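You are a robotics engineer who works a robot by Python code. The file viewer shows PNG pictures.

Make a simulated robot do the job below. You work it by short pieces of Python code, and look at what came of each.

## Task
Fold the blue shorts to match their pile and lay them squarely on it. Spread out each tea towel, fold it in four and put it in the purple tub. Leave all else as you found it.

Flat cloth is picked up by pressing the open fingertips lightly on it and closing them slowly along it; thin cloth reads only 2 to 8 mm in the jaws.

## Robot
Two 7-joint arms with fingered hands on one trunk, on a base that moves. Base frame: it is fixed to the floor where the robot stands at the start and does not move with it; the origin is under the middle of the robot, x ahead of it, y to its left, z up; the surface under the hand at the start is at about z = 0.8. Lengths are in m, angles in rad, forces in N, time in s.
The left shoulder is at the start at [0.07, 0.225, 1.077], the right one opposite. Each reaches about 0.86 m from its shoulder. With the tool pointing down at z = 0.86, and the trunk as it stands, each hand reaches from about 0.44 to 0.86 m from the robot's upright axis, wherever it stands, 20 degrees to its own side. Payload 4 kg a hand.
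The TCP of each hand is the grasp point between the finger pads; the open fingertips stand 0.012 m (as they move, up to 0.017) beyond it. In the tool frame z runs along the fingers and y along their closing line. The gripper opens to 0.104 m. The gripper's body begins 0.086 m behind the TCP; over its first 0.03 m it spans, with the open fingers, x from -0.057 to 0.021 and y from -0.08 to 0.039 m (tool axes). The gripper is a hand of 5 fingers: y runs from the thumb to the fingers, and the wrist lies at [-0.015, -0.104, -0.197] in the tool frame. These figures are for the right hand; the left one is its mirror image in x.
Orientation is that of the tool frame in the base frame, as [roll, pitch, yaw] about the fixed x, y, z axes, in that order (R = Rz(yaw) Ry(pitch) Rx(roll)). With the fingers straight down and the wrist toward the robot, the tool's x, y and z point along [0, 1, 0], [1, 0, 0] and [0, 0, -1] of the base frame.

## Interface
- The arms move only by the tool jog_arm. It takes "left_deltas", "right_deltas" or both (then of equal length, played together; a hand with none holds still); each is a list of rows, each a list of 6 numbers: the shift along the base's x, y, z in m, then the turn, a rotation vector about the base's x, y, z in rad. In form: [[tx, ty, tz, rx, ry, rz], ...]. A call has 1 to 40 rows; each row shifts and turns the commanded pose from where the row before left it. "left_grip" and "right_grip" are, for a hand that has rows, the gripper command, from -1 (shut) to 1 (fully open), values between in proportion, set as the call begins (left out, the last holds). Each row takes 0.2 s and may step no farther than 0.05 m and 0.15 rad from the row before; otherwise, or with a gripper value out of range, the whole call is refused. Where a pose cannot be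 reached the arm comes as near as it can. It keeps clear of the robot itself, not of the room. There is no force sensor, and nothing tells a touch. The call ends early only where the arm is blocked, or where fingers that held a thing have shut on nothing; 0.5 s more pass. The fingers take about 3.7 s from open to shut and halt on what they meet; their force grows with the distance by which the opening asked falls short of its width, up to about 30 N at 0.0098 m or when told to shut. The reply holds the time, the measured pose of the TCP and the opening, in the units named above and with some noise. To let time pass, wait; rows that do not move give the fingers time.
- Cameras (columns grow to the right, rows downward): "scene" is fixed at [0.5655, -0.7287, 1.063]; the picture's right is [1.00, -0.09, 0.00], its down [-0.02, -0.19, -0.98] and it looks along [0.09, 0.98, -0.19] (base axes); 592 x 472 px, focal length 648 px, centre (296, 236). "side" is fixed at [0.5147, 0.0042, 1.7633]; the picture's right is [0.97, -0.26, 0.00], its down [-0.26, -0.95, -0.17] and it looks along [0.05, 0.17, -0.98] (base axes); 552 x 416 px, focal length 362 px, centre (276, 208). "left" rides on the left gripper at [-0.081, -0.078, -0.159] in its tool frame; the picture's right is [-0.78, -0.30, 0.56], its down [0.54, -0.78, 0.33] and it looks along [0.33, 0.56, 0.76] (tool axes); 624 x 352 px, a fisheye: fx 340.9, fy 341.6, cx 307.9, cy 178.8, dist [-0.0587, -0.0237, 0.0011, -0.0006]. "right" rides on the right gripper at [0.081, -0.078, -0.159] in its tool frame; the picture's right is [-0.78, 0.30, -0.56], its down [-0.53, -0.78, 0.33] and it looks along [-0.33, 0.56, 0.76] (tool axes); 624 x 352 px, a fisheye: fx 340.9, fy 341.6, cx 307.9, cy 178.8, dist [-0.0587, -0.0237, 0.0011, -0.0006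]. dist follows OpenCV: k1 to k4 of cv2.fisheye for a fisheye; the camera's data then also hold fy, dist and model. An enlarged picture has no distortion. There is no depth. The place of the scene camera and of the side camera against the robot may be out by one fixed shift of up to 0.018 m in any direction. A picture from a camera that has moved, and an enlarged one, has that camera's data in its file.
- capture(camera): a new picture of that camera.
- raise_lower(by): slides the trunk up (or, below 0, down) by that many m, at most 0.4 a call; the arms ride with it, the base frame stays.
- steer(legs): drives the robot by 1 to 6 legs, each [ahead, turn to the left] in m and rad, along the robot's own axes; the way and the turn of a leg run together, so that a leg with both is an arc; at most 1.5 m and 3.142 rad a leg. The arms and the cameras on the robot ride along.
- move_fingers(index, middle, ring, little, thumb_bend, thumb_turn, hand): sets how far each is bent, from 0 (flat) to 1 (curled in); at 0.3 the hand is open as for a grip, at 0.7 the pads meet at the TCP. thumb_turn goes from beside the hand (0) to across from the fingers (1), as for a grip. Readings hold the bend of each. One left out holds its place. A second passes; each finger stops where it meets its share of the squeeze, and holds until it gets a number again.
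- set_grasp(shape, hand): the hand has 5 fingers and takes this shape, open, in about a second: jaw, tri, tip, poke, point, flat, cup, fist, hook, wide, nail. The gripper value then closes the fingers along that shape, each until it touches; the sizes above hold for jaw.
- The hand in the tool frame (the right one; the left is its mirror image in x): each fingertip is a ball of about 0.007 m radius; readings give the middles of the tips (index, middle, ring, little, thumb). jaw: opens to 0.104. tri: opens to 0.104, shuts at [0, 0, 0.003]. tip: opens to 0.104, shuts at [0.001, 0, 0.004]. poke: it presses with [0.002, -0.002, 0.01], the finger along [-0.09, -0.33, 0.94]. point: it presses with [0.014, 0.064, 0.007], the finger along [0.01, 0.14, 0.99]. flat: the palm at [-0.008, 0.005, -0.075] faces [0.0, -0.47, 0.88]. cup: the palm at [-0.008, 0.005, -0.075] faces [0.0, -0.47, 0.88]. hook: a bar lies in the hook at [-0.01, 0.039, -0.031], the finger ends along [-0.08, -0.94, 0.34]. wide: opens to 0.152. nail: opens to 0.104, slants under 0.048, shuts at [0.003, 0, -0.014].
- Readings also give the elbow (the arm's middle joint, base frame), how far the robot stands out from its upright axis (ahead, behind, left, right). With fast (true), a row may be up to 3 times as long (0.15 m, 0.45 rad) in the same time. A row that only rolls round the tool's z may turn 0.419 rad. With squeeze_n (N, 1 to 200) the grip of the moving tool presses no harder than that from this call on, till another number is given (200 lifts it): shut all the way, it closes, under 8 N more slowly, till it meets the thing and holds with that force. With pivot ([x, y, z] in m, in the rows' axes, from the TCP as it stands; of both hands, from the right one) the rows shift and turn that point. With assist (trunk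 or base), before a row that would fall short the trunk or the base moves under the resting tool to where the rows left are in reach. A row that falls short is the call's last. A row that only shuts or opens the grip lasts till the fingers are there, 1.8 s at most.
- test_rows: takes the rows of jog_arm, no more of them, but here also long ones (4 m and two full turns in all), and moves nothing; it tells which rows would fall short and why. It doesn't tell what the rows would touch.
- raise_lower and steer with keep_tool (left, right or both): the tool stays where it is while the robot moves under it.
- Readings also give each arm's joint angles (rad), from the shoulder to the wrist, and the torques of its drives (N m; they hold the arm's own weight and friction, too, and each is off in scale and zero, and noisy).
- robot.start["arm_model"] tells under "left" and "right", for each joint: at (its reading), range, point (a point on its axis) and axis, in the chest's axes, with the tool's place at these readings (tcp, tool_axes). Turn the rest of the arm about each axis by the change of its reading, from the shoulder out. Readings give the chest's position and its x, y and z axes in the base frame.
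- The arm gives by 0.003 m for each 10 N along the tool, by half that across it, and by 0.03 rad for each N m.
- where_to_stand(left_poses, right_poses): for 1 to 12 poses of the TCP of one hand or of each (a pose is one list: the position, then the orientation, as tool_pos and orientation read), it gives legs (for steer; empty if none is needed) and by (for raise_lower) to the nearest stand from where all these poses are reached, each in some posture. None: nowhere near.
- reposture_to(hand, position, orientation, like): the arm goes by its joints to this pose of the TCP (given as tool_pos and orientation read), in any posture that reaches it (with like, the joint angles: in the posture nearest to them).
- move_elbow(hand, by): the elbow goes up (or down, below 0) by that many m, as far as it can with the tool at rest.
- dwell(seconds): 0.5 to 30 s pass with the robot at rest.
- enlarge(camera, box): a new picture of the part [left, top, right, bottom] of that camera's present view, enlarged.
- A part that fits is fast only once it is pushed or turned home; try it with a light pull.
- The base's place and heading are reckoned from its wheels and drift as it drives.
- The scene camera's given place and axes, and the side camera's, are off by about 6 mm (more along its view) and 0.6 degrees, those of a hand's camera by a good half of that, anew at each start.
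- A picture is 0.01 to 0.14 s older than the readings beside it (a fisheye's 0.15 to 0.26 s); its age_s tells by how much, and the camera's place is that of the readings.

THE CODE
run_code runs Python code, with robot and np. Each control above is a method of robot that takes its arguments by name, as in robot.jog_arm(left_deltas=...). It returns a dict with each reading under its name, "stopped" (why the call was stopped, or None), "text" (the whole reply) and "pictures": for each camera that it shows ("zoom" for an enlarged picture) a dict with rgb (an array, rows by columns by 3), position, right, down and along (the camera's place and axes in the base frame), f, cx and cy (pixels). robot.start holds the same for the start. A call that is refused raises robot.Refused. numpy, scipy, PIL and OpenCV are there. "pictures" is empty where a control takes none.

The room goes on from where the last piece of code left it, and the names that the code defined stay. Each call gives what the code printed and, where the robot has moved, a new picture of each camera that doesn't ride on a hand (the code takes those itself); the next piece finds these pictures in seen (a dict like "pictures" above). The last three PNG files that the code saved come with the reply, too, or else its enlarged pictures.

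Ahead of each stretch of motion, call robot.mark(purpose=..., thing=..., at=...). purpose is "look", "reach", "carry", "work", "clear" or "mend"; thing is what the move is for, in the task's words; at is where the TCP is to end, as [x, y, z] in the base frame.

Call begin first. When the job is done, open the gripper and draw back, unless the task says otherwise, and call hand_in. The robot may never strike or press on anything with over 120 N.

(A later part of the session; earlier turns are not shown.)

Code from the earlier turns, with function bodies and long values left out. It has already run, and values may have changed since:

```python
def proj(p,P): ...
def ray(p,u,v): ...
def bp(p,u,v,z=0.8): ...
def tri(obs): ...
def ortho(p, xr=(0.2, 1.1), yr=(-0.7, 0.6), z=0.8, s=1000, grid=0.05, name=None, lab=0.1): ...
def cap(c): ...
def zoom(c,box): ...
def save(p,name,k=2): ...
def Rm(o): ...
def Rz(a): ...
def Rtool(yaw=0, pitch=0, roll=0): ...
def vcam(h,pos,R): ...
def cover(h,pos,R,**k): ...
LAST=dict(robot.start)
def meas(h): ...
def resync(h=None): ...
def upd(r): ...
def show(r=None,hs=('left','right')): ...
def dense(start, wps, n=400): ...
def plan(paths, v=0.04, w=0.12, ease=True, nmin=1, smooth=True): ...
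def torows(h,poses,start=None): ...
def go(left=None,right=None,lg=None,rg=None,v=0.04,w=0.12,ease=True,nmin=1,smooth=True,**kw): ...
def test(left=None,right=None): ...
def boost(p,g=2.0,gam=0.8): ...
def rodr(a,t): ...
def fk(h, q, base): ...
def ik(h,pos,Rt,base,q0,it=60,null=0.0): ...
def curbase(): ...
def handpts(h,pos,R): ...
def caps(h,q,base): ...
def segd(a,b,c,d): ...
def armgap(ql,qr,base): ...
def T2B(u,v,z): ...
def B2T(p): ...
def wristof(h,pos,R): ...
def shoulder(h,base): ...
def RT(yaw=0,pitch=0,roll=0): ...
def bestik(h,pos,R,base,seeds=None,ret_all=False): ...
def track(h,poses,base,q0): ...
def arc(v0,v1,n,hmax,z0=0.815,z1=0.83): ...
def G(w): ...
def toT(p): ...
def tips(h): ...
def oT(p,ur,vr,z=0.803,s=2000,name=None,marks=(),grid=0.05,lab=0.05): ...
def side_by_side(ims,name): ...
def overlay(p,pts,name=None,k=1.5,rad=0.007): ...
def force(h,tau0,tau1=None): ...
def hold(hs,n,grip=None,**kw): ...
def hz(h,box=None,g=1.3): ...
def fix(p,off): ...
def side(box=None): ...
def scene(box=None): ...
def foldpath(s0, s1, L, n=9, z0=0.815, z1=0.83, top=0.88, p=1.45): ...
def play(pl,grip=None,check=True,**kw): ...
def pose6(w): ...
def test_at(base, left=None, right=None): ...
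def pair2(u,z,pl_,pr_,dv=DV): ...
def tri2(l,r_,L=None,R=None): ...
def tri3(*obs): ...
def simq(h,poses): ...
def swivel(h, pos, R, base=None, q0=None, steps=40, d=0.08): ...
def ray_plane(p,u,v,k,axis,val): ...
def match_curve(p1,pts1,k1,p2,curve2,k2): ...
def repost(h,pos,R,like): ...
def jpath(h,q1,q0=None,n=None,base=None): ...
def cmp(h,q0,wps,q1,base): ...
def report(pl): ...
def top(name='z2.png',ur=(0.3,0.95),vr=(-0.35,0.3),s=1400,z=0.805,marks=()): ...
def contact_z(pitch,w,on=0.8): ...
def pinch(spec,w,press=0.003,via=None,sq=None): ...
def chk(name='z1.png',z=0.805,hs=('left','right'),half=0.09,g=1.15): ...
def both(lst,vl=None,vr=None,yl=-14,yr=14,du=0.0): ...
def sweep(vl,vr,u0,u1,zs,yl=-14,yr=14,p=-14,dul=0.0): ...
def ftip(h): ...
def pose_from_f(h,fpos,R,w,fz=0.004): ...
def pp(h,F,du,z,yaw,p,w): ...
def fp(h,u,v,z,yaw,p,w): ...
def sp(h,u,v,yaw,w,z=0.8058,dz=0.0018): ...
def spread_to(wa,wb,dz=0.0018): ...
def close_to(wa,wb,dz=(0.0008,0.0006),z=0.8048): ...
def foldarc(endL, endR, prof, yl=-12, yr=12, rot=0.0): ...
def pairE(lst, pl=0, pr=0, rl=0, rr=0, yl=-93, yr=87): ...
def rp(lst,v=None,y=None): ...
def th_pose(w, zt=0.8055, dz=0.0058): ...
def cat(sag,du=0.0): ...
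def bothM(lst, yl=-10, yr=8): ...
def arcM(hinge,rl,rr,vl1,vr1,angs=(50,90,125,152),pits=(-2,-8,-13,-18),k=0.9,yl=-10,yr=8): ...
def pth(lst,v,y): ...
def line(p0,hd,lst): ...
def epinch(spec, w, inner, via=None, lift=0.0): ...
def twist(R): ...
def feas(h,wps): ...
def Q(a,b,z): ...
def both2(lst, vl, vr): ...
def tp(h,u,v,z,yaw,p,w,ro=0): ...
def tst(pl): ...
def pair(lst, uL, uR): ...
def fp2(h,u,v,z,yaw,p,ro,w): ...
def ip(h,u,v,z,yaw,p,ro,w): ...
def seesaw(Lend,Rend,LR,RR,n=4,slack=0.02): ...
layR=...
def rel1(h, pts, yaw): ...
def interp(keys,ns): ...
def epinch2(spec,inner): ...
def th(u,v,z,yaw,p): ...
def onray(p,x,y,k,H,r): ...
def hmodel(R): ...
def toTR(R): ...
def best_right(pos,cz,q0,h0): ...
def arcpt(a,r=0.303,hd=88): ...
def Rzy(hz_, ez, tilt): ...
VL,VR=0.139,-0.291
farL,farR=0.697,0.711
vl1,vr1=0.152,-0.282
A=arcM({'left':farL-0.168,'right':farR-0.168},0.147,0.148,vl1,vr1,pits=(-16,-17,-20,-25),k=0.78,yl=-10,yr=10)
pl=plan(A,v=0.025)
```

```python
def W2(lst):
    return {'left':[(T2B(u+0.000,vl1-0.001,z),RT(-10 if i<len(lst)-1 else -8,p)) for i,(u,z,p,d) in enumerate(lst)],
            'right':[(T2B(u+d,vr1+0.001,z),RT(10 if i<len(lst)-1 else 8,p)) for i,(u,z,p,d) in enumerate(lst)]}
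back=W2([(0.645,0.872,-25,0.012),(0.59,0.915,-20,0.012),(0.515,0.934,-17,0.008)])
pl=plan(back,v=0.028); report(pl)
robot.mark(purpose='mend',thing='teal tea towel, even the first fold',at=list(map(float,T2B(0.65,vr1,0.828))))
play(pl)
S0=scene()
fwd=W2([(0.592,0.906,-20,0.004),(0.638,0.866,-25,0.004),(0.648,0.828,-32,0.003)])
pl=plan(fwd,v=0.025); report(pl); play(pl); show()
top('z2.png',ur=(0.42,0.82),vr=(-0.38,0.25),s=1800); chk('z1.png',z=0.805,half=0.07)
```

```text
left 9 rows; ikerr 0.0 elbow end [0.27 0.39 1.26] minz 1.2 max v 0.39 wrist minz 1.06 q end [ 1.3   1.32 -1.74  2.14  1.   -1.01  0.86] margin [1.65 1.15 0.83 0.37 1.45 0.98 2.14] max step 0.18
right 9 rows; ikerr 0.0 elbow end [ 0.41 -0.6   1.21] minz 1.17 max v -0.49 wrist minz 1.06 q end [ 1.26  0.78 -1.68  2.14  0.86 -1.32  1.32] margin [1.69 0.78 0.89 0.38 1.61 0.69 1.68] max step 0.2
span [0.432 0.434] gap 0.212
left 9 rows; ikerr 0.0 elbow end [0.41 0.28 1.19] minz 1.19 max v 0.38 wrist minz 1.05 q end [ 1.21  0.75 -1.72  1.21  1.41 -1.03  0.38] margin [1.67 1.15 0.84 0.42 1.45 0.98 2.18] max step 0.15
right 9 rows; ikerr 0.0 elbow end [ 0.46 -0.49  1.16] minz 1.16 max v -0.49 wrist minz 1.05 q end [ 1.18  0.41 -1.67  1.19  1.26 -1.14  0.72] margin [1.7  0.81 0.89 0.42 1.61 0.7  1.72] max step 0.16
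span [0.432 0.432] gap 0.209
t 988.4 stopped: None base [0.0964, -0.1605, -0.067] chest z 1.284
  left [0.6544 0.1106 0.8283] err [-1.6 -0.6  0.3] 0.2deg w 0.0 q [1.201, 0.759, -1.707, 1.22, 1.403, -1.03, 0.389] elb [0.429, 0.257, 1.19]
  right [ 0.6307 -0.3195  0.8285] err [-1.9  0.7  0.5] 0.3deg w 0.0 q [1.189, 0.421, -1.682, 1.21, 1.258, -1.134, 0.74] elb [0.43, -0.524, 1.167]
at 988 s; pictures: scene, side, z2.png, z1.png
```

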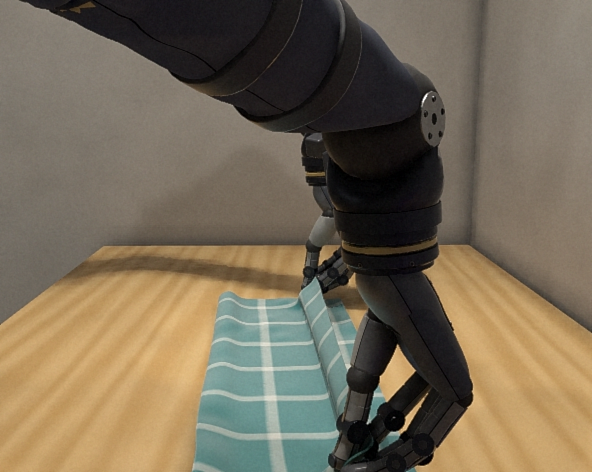

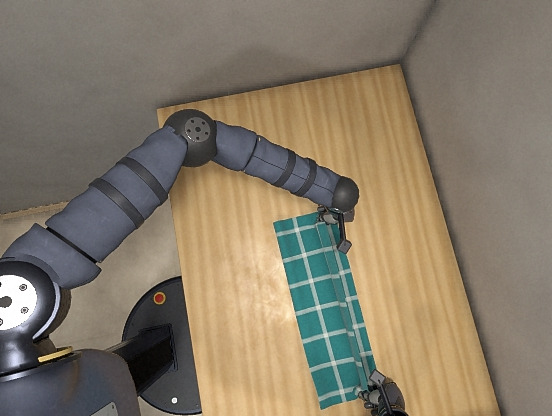

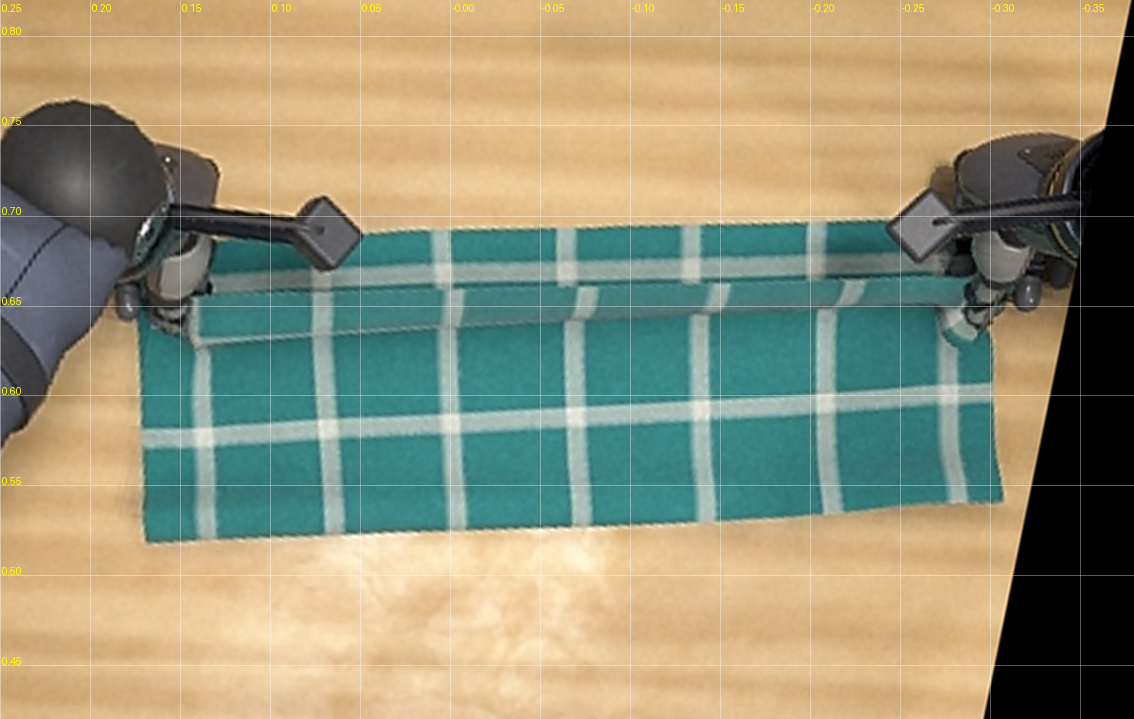

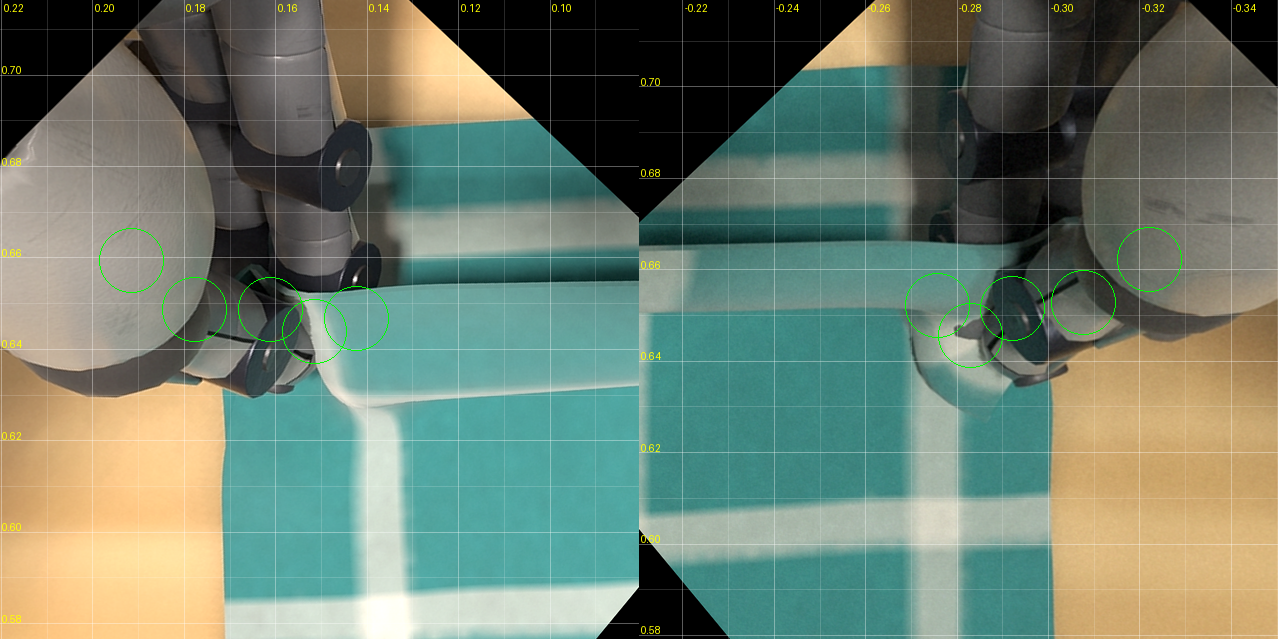

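```python
print(B2T(tips('left')[4]).round(3),B2T(tips('right')[4]).round(3))
KL=[(0.641,0.151,0.830,-32,0),(0.651,0.153,0.830,-25,0.012),(0.667,0.157,0.822,-8,0.03),(0.701,0.167,0.818,6,0.03),(0.716,0.173,0.85,6,0.03)]
KR=[(0.644,-0.281,0.830,-32,0),(0.656,-0.283,0.830,-25,0.012),(0.676,-0.287,0.822,-8,0.03),(0.719,-0.297,0.818,6,0.03),(0.734,-0.303,0.85,6,0.03)]
pl={'left':rel1('left',interp(KL,(3,4,4,2)),-8),'right':rel1('right',interp(KR,(3,4,4,2)),8)}; report(pl)
robot.mark(purpose='clear',thing='teal tea towel, let go of the first fold',at=list(map(float,pl['right'][-1][0])))
play(pl,{'left':G(0.03),'right':G(0.03)}); show()
top('z2.png',ur=(0.42,0.82),vr=(-0.38,0.25),s=1800)
side_by_side([overlay(cap('left'),[],k=1.5),overlay(cap('right'),[],k=1.5)],'z1.png')
```

```text
[0.644 0.152 0.828] [ 0.646 -0.283  0.827]
left 13 rows; ikerr 0.0002 elbow end [0.37 0.32 1.19] minz 1.17 max v 0.32 wrist minz 1.01 q end [ 1.1   0.92 -1.63  1.38  0.75 -0.46  0.84] margin [1.77 1.17 0.86 1.13 1.48 1.01 2.07] max step 0.11
right 13 rows; ikerr 0.0002 elbow end [ 0.44 -0.54  1.16] minz 1.14 max v -0.5 wrist minz 1.01 q end [ 1.15  0.56 -1.67  1.37  0.51 -0.74  1.2 ] margin [1.78 0.82 0.85 1.14 1.63 0.9  1.74] max step 0.11
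span [0.431 0.47 ] gap 0.21
t 992.0 stopped: None base [0.0964, -0.1605, -0.067] chest z 1.2852
  left [0.7449 0.1236 0.8559] err [-1.5 -1.1  0.6] 0.4deg w 0.0292 q [1.103, 0.929, -1.639, 1.389, 0.719, -0.452, 0.88] elb [0.387, 0.299, 1.188]
  right [ 0.7329 -0.3449  0.8558] err [-2.7  0.7  0.5] 0.3deg w 0.0298 q [1.127, 0.571, -1.653, 1.382, 0.49, -0.744, 1.201] elb [0.401, -0.568, 1.16]
at 992 s; pictures: scene, side, z2.png, z1.png
```

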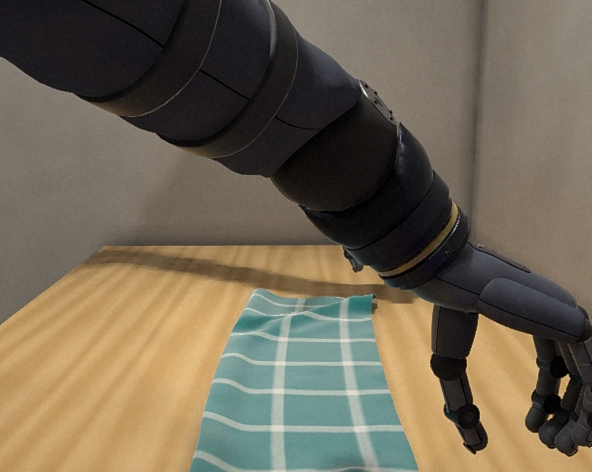

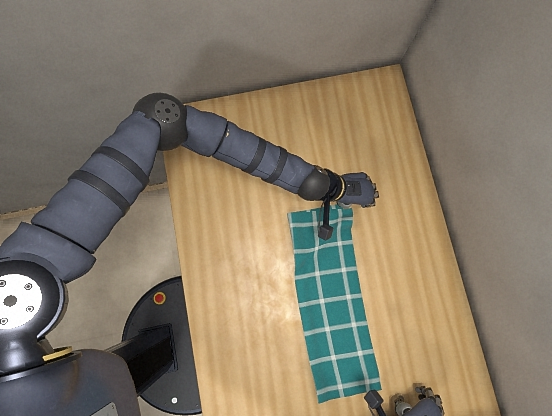

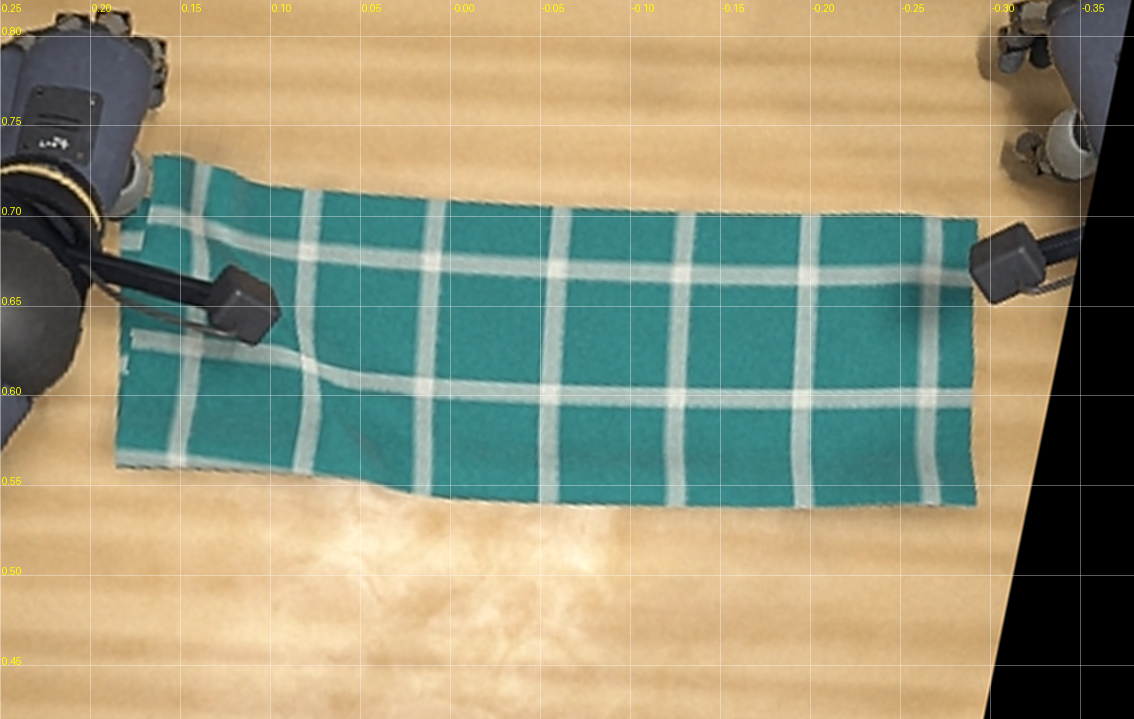

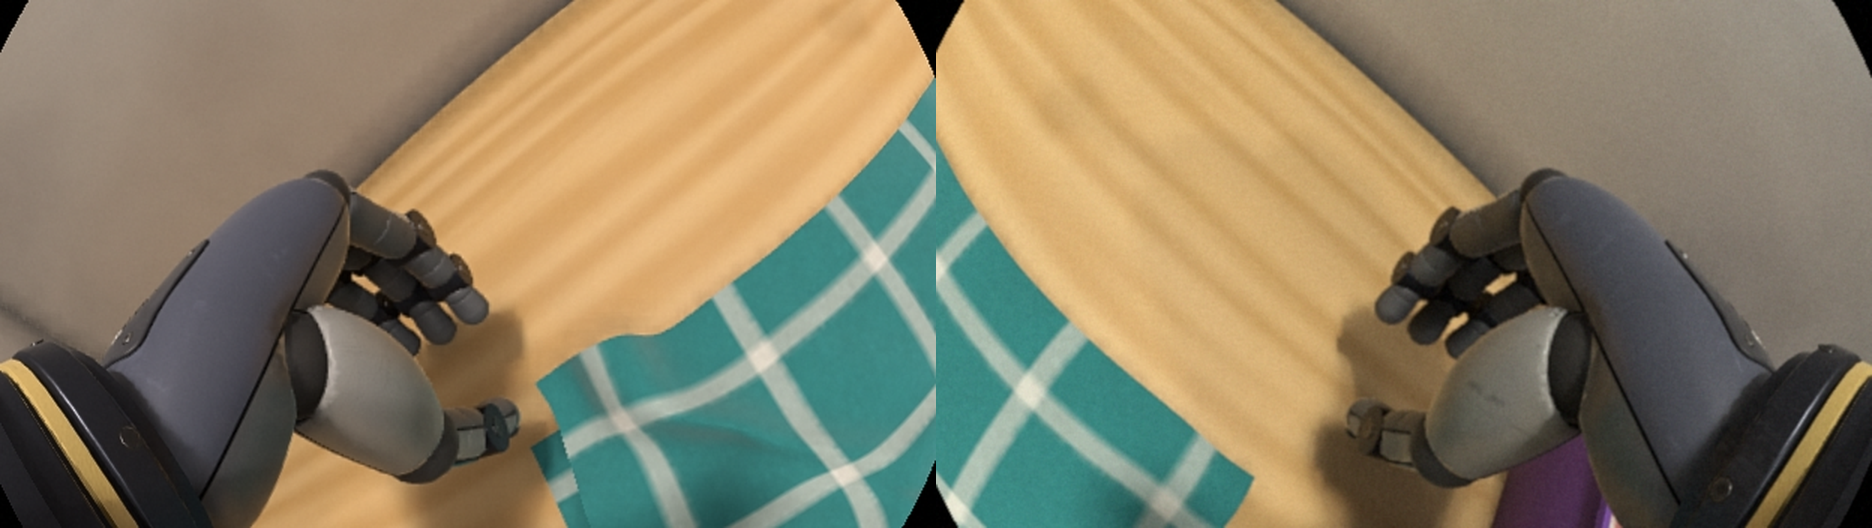

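```python
vc=-0.065; uL,uR=0.677,0.570
RL=RT(-88,0.8); RR=RT(88,0.8)
wl=[(T2B(0.715,0.08,0.878),RT(-45,3)),(T2B(0.686,-0.02,0.865),RT(-80,1)),(T2B(uL,vc,0.835),RL),(T2B(uL,vc,0.8105),RL)]
wr=[(T2B(0.655,-0.245,0.878),RT(45,3)),(T2B(0.578,-0.135,0.868),RT(80,1)),(T2B(uR,vc-0.004,0.837),RR),(T2B(uR,vc-0.004,0.8095),RR)]
pl=plan({'left':wl,'right':wr},v=0.03,w=0.12); report(pl); print(tst(pl)[:80])
b=curbase(); ql,_=track('left',pl['left'],b,LAST['left_joint angles']); qr,_=track('right',pl['right'],b,LAST['right_joint angles'])
print([round(armgap(a,c,b),3) for a,c in zip(ql,qr)])
overlay(side((270,190,400,416)),[],'z1.png',k=2.2)
```

```text
left 15 rows; ikerr 0.0002 elbow end [0.45 0.19 1.15] minz 1.15 max v 0.32 wrist minz 1.01 q end [ 1.11  0.43 -1.65  0.98  2.07 -0.82 -1.34] margin [1.6  0.83 0.6  0.95 0.79 1.19 1.66] max step 0.32
right 15 rows; ikerr 0.0003 elbow end [ 0.49 -0.42  1.18] minz 1.17 max v -0.42 wrist minz 1.01 q end [ 1.27  0.16 -2.06  1.3   1.84 -0.38 -0.63] margin [1.45 0.56 0.35 0.83 1.02 1.29 1.86] max step 0.35
span [0.107 0.459] gap 0.007
every row is in reach
left fingertips at the last pose, as now bent (base frame)
[np.float64(0.282), np.float64(0.285), np.float64(0.288), np.float64(0.289), np.float64(0.289), np.float64(0.256), np.float64(0.218), np.float64(0.178), np.float64(0.137), np.float64(0.098), np.float64(0.062), np.float64(0.029), np.float64(0.01), np.float64(0.007), np.float64(0.007)]
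at 992 s; pictures: scene, side, z1.png
```

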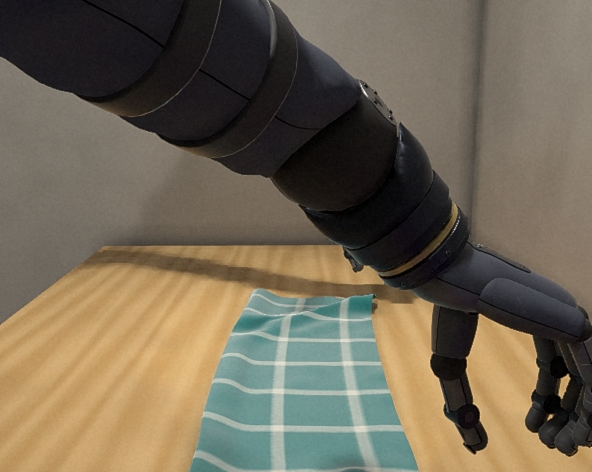

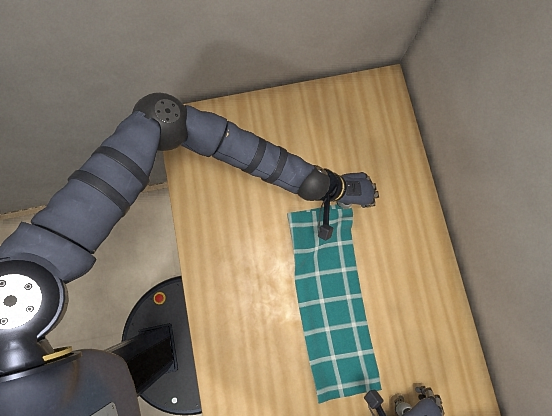

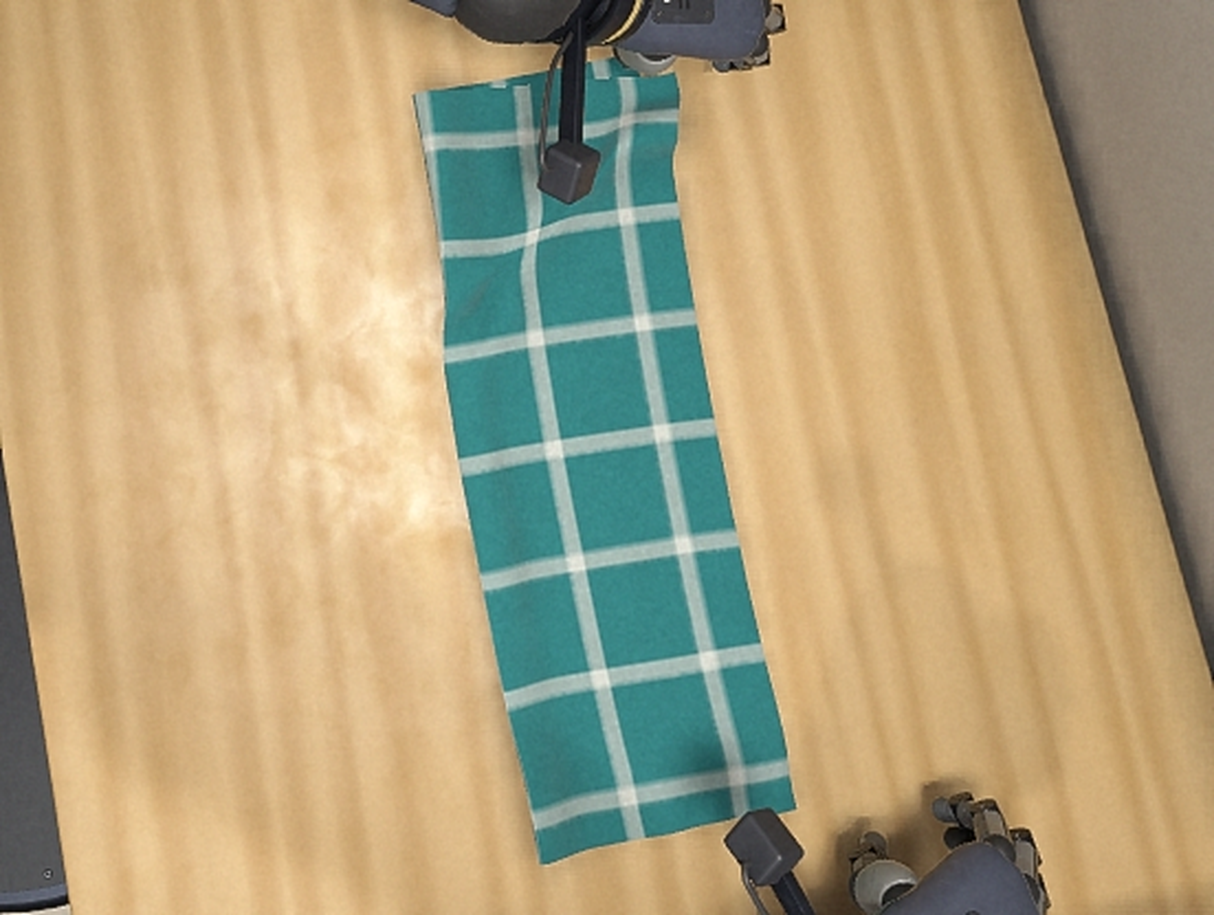

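```python
def gapat(pL,RL_,pR,RR_):
    b=curbase(); a,_,_=ik('left',pL,RL_,b,ql[-1]); c,_,_=ik('right',pR,RR_,b,qr[-1]); return round(float(armgap(a,c,b)),4)
for uL,uR,vL_,vR_,yl,yr in [(0.677,0.57,-0.065,-0.069,-88,88),(0.679,0.568,-0.069,-0.063,-88,88),(0.679,0.568,-0.067,-0.065,-88,88),(0.679,0.568,-0.069,-0.063,-92,88),(0.679,0.568,-0.069,-0.063,-92,84),(0.679,0.568,-0.069,-0.063,-92,92)]:
    print(uL,uR,vL_,vR_,yl,yr,gapat(T2B(uL,vL_,0.8105),RT(yl,0.8),T2B(uR,vR_,0.8095),RT(yr,0.8)),gapat(T2B(uL,vL_-0.0055,0.8105),RT(yl,0.8),T2B(uR,vR_+0.0055,0.8095),RT(yr,0.8)))
```

```text
0.677 0.57 -0.065 -0.069 -88 88 0.0073 0.0071
0.679 0.568 -0.069 -0.063 -88 88 0.011 0.0108
0.679 0.568 -0.067 -0.065 -88 88 0.011 0.0109
0.679 0.568 -0.069 -0.063 -92 88 0.0111 0.0117
0.679 0.568 -0.069 -0.063 -92 84 0.0112 0.0118
0.679 0.568 -0.069 -0.063 -92 92 0.011 0.011
at 992 s; pictures: none, as the robot has not moved
```

```python
uL,uR,vL_,vR_=0.679,0.568,-0.068,-0.064
RL=RT(-91,0.8); RR=RT(87,0.8)
wl=[(T2B(0.715,0.08,0.878),RT(-45,3)),(T2B(0.688,-0.02,0.865),RT(-82,1)),(T2B(uL,vL_,0.835),RL),(T2B(uL,vL_,0.8105),RL)]
wr=[(T2B(0.655,-0.245,0.878),RT(45,3)),(T2B(0.574,-0.135,0.868),RT(80,1)),(T2B(uR,vR_,0.837),RR),(T2B(uR,vR_,0.8095),RR)]
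pl=plan({'left':wl,'right':wr},v=0.028,w=0.12); report(pl)
robot.mark(purpose='reach',thing='teal tea towel, middle for the second fold',at=list(map(float,wl[-1][0])))
play(pl,{'left':G(0.07),'right':G(0.07)}); show()
for h in ('left','right'): print(h,[B2T(t).round(3).tolist() for t in tips(h)[[0,1,4]]])
hold(['left','right'],12,{'left':-1,'right':-1},check=False); show()
for h in ('left','right'): print(h,LAST[h+'_fingertips'])
side_by_side([hz('left'),hz('right')],'z1.png')
```

```text
left 16 rows; ikerr 0.0003 elbow end [0.46 0.18 1.14] minz 1.14 max v 0.32 wrist minz 1.01 q end [ 1.11  0.4  -1.64  0.93  2.09 -0.87 -1.4 ] margin [1.6  0.8  0.6  0.9  0.77 1.14 1.6 ] max step 0.31
right 16 rows; ikerr 0.0001 elbow end [ 0.49 -0.41  1.18] minz 1.17 max v -0.41 wrist minz 1.01 q end [ 1.28  0.15 -2.08  1.31  1.8  -0.36 -0.56] margin [1.44 0.55 0.33 0.82 1.06 1.29 1.86] max step 0.25
span [0.111 0.459] gap 0.011
t 995.7 stopped: None base [0.0964, -0.1605, -0.067] chest z 1.2845
  left [ 0.6709 -0.1112  0.8131] err [-2.7 -1.9  2.6] 0.4deg w 0.0716 q [1.096, 0.405, -1.609, 0.944, 2.066, -0.878, -1.391] elb [0.464, 0.153, 1.142]
  right [ 0.5599 -0.097   0.813 ] err [-3.1  1.6  3.5] 0.3deg w 0.071 q [1.253, 0.166, -2.021, 1.33, 1.689, -0.398, -0.492] elb [0.458, -0.446, 1.174]
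left [[0.67, -0.11, 0.811], [0.687, -0.112, 0.811], [0.677, -0.028, 0.809]]
right [[0.561, -0.02, 0.81], [0.579, -0.022, 0.809], [0.562, -0.106, 0.81]]
t 1001.3 stopped: None base [0.0964, -0.1605, -0.067] chest z 1.2843
  left [ 0.6714 -0.1123  0.8139] err [-2.2 -3.   3.4] 0.5deg w 0.0 q [1.096, 0.405, -1.607, 0.948, 2.065, -0.876, -1.391] elb [0.464, 0.153, 1.142]
  right [ 0.5604 -0.0976  0.8137] err [-2.6  1.   4.2] 0.3deg w 0.0 q [1.255, 0.168, -2.021, 1.332, 1.688, -0.398, -0.49] elb [0.458, -0.446, 1.174]
left [[-0.0074, 0.0014, 0.0038], [0.0097, 0.002, 0.004], [0.0267, -0.0001, 0.0012], [0.0425, 0.0018, -0.0114], [-0.0008, -0.0137, 0.0029]]
right [[0.0053, 0.0001, 0.0027], [-0.0106, 0.0011, 0.0039], [-0.0284, -0.0002, 0.0018], [-0.0428, 0.0332, -0.0121], [-0.0012, -0.0177, 0.0034]]
at 1001 s; pictures: scene, side, z1.png
```

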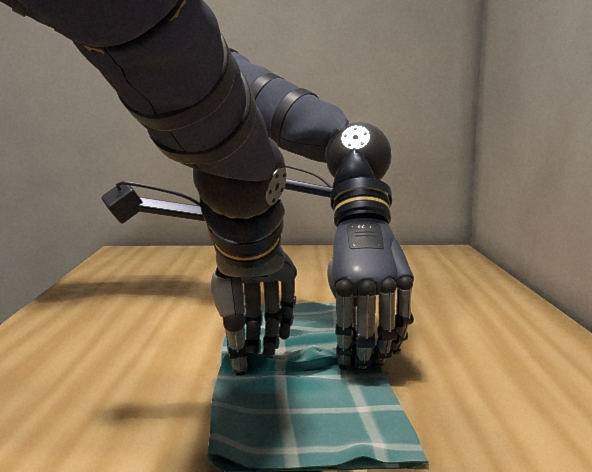

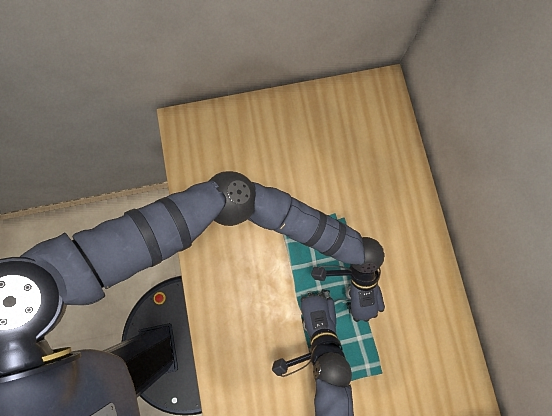

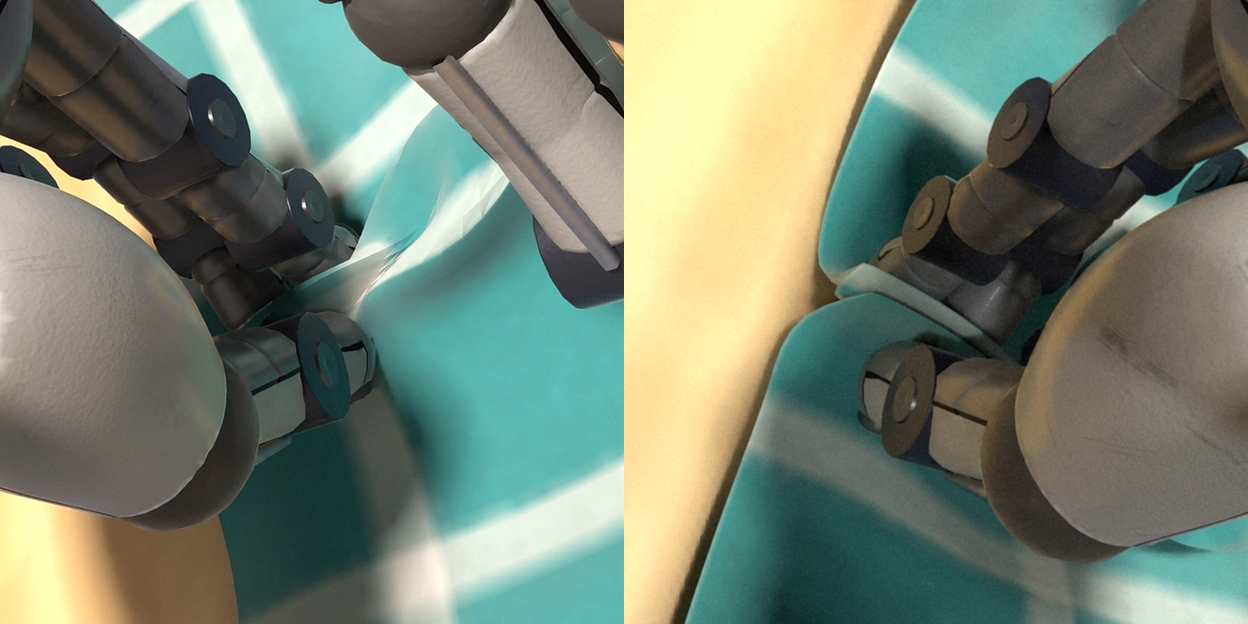

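```python
def BB(v,z,p=0,du=0.0): return (T2B(uL+du,v-0.0055,z+0.001),RT(-90,-p)),(T2B(uR+du,v+0.007,z),RT(88,p))
a,b_=BB(-0.062,0.86)
robot.mark(purpose='work',thing='teal tea towel, second fold',at=list(map(float,BB(0.06,1.04)[0][0])))
pl=plan({'left':[a],'right':[b_]},v=0.015); report(pl); play(pl); show()
for h in ('left','right'): print(h,LAST[h+'_fingertips'])
side_by_side([hz('left'),hz('right')],'z1.png'); overlay(boost(scene((180,280,460,472)),1.2,0.9),[],'z2.png',k=2)
```

```text
left 5 rows; ikerr 0.0003 elbow end [0.46 0.2  1.17] minz 1.15 max v 0.2 wrist minz 1.01 q end [ 1.2   0.48 -1.64  1.1   2.03 -0.88 -1.24] margin [1.77 0.81 0.92 0.92 0.8  1.13 1.63] max step 0.05
right 5 rows; ikerr 0.0003 elbow end [ 0.49 -0.42  1.21] minz 1.17 max v -0.42 wrist minz 1.01 q end [ 1.35  0.17 -2.    1.41  1.71 -0.46 -0.43] margin [1.61 0.57 0.56 1.11 1.15 1.54 2.47] max step 0.03
span [0.111 0.112] gap 0.011
t 1003.0 stopped: None base [0.0964, -0.1605, -0.067] chest z 1.2845
  left [ 0.6718 -0.1101  0.861 ] err [-1.8 -1.3  0. ] 0.2deg w 0.0 q [1.203, 0.482, -1.66, 1.122, 2.033, -0.862, -1.229] elb [0.47, 0.177, 1.174]
  right [ 0.5605 -0.089   0.8598] err [-3.1  0.6 -0.2] 0.1deg w 0.0 q [1.365, 0.169, -2.021, 1.429, 1.682, -0.445, -0.398] elb [0.468, -0.448, 1.209]
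left [[-0.0074, 0.0014, 0.0038], [0.0097, 0.002, 0.004], [0.0267, -0.0001, 0.0012], [0.0425, 0.0018, -0.0114], [-0.0008, -0.0137, 0.0029]]
right [[0.0053, 0.0001, 0.0027], [-0.0087, 0.0008, 0.0046], [-0.0284, -0.0002, 0.0018], [-0.042, 0.0265, -0.0119], [-0.0008, -0.017, 0.003]]
at 1003 s; pictures: scene, side, z1.png, z2.png
```

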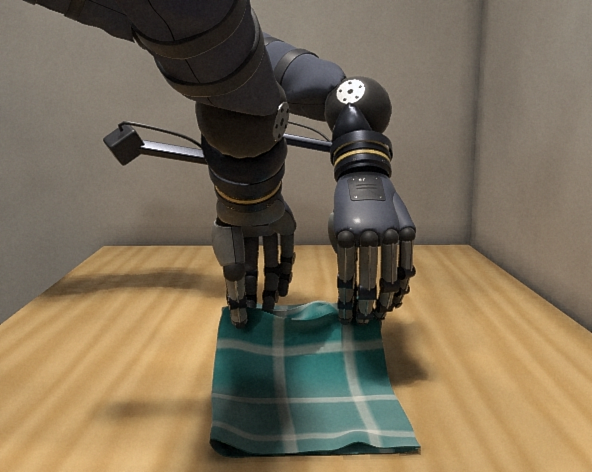

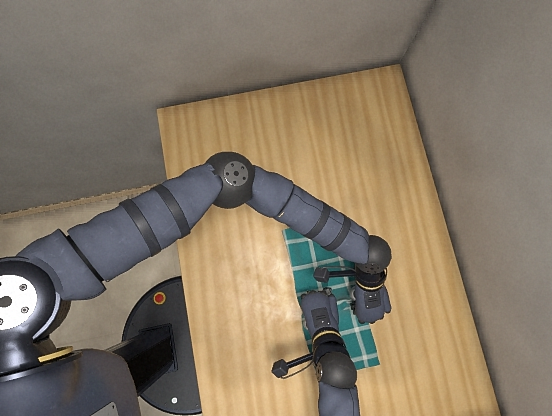

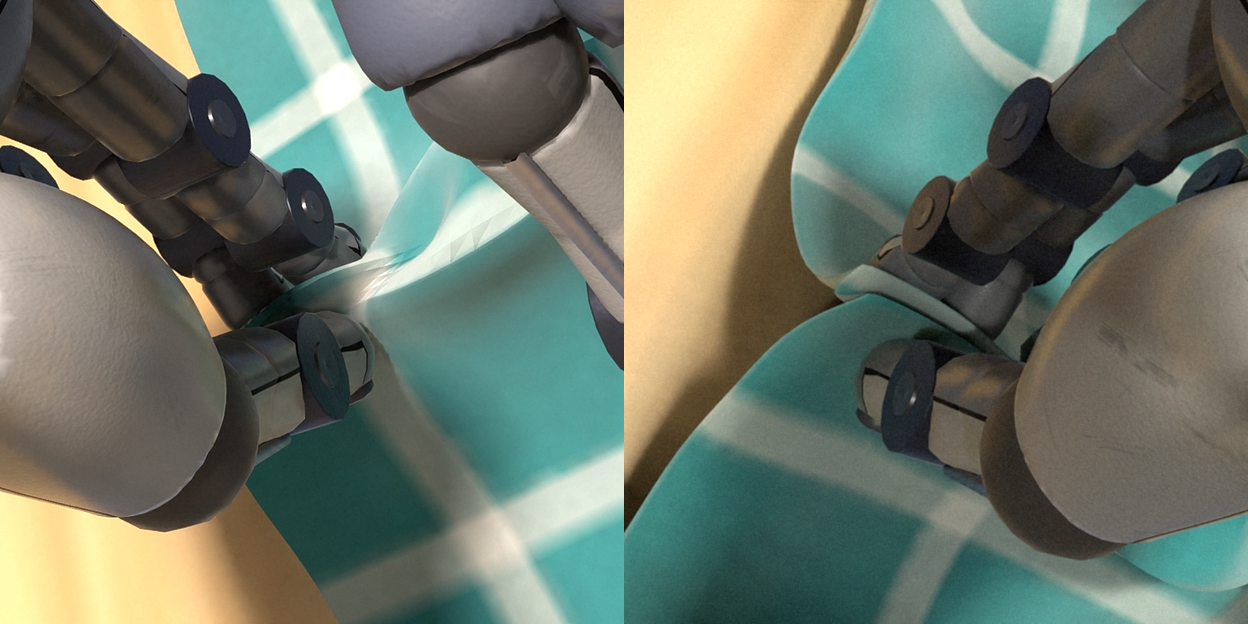

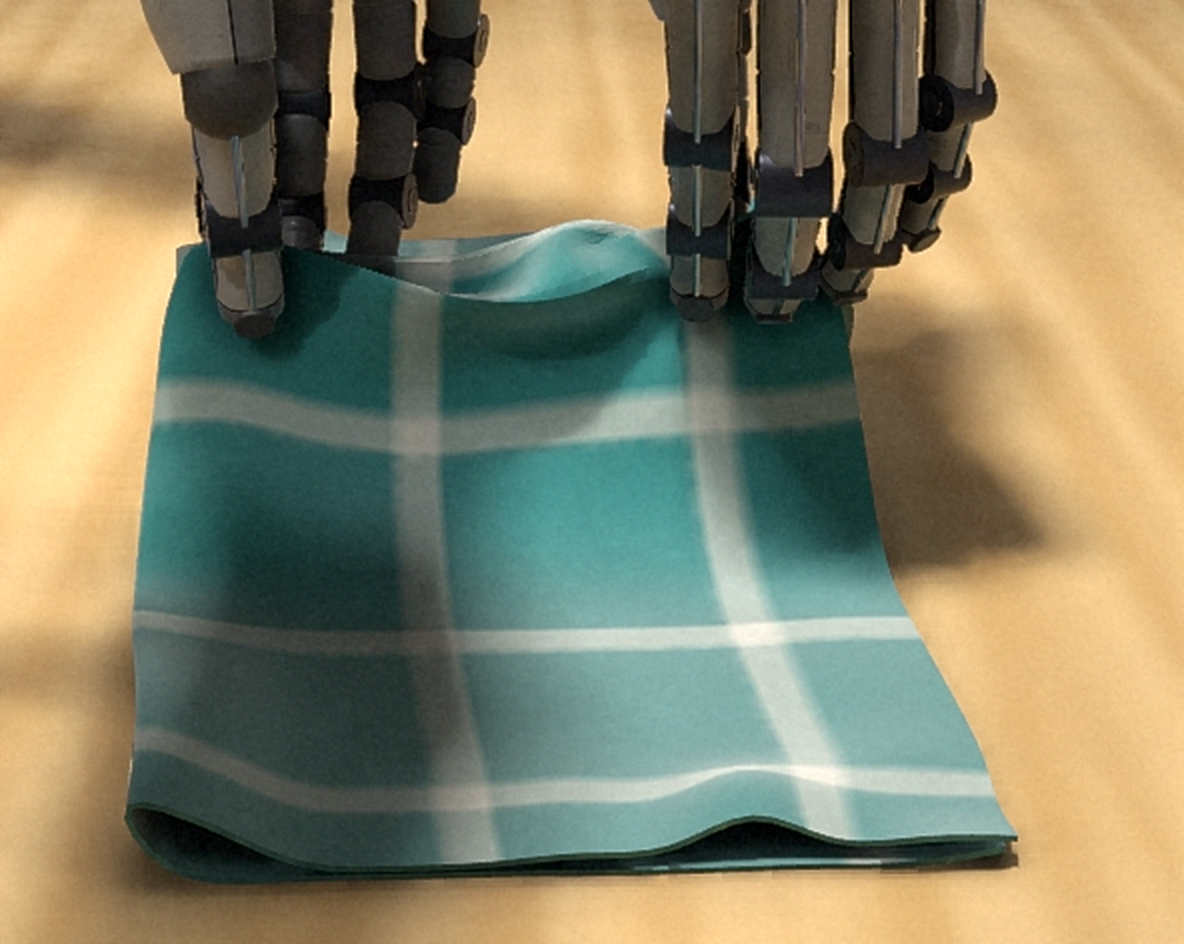

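```python
ws=[BB(-0.045,0.95),BB(0.01,1.03),BB(0.06,1.04)]
pl=plan({'left':[w[0] for w in ws],'right':[w[1] for w in ws]},v=0.028); report(pl); play(pl); upd(robot.dwell(seconds=0.6)); show()
for h in ('left','right'): print(h,LAST[h+'_fingertips'][4])
side_by_side([overlay(cap('left'),[],k=1.5),overlay(cap('right'),[],k=1.5)],'z1.png'); overlay(boost(scene((180,110,440,370)),1.3,0.9),[],'z2.png',k=2)
```

```text
left 10 rows; ikerr 0.0003 elbow end [0.42 0.3  1.27] minz 1.18 max v 0.3 wrist minz 1.07 q end [ 1.49  0.82 -1.59  1.34  2.13 -1.19 -1.19] margin [1.47 0.9  0.9  1.11 0.73 0.82 1.8 ] max step 0.06
right 10 rows; ikerr 0.0 elbow end [ 0.5  -0.33  1.3 ] minz 1.22 max v -0.33 wrist minz 1.07 q end [ 1.65 -0.09 -1.82  1.32  1.86 -0.71 -0.24] margin [1.31 0.31 0.56 0.97 1.01 1.3  2.61] max step 0.08
span [0.112 0.112] gap 0.011
t 1006.3 stopped: None base [0.0964, -0.1605, -0.067] chest z 1.2844
  left [0.6799 0.0119 1.0404] err [-1.2 -1.  -0.6] 0.2deg w 0.0 q [1.492, 0.822, -1.59, 1.349, 2.131, -1.185, -1.183] elb [0.434, 0.272, 1.265]
  right [0.5678 0.0327 1.0398] err [-3.2  0.5 -0.2] 0.2deg w 0.0 q [1.604, -0.079, -1.763, 1.333, 1.768, -0.75, -0.199] elb [0.482, -0.365, 1.292]
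left [-0.001, -0.0129, 0.0027]
right [-0.0002, -0.0167, 0.0029]
at 1008 s; pictures: scene, side, z1.png, z2.png
```

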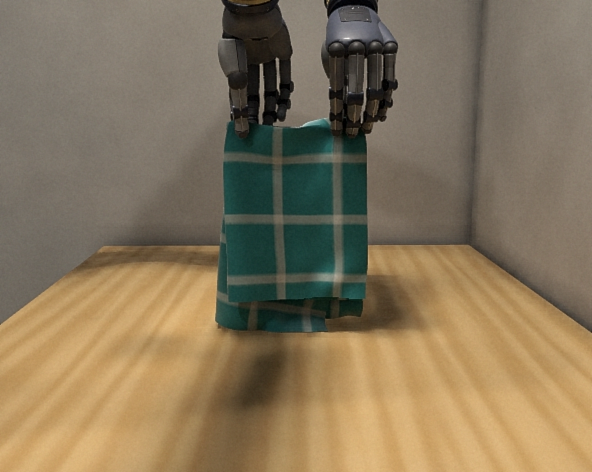

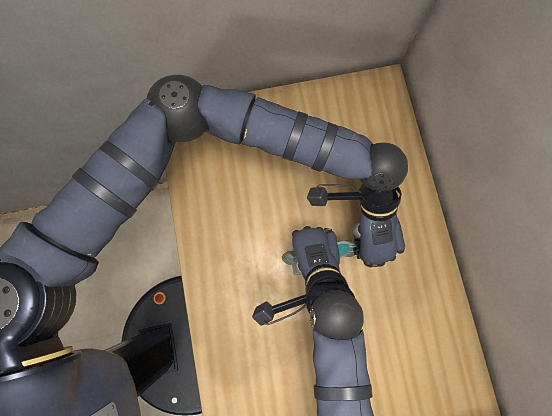

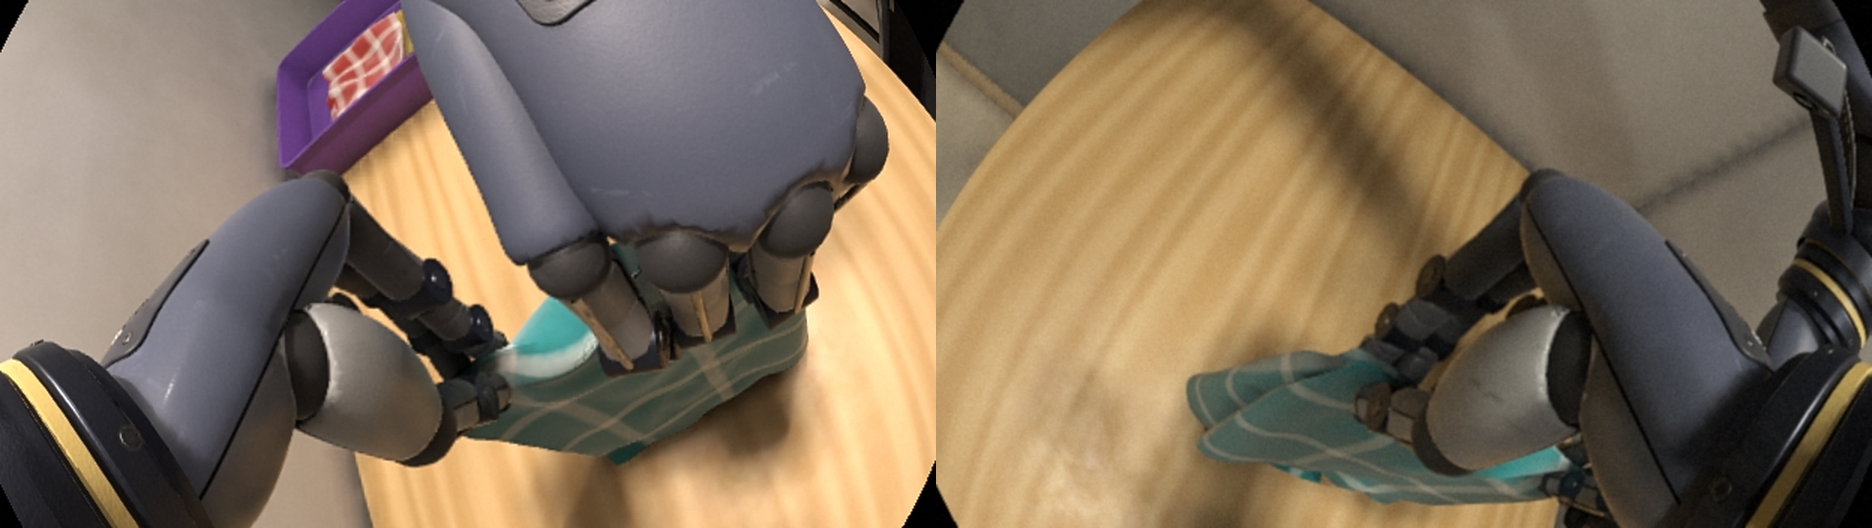

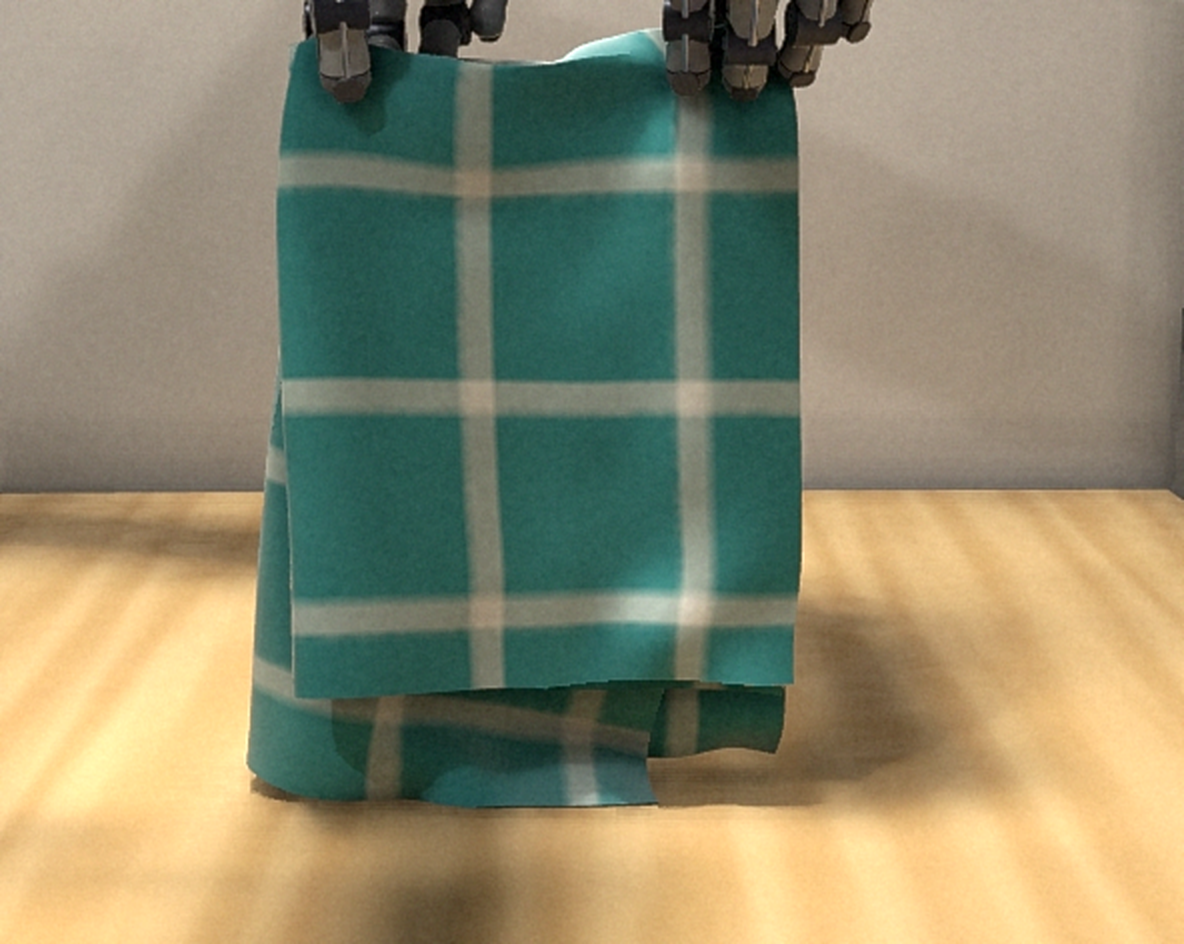

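```python
a,b_=BB(0.068,1.075)
pl=plan({'left':[a],'right':[b_]},v=0.03); play(pl); upd(robot.dwell(seconds=0.8)); show()
S=scene((180,90,440,350)); overlay(boost(S,1.3,0.9),[],'z2.png',k=2)
side_by_side([overlay(boost(zoom('left',(270,180,560,352)),1.2,0.9),[],k=1.5),overlay(boost(zoom('right',(130,190,430,352)),1.4,0.9),[],k=1.5)],'z1.png')
```

```text
t 1009.9 stopped: None base [0.0964, -0.1605, -0.067] chest z 1.2849
  left [0.68   0.0202 1.076 ] err [-1.5 -0.7  0. ] 0.2deg w 0.0 q [1.55, 0.841, -1.574, 1.354, 2.147, -1.248, -1.157] elb [0.43, 0.276, 1.28]
  right [0.5681 0.0406 1.0744] err [-3.4  0.4 -0.6] 0.2deg w 0.0 q [1.573, -0.087, -1.616, 1.316, 1.686, -0.887, -0.176] elb [0.481, -0.362, 1.285]
at 1011 s; pictures: scene, side, z2.png, z1.png
```

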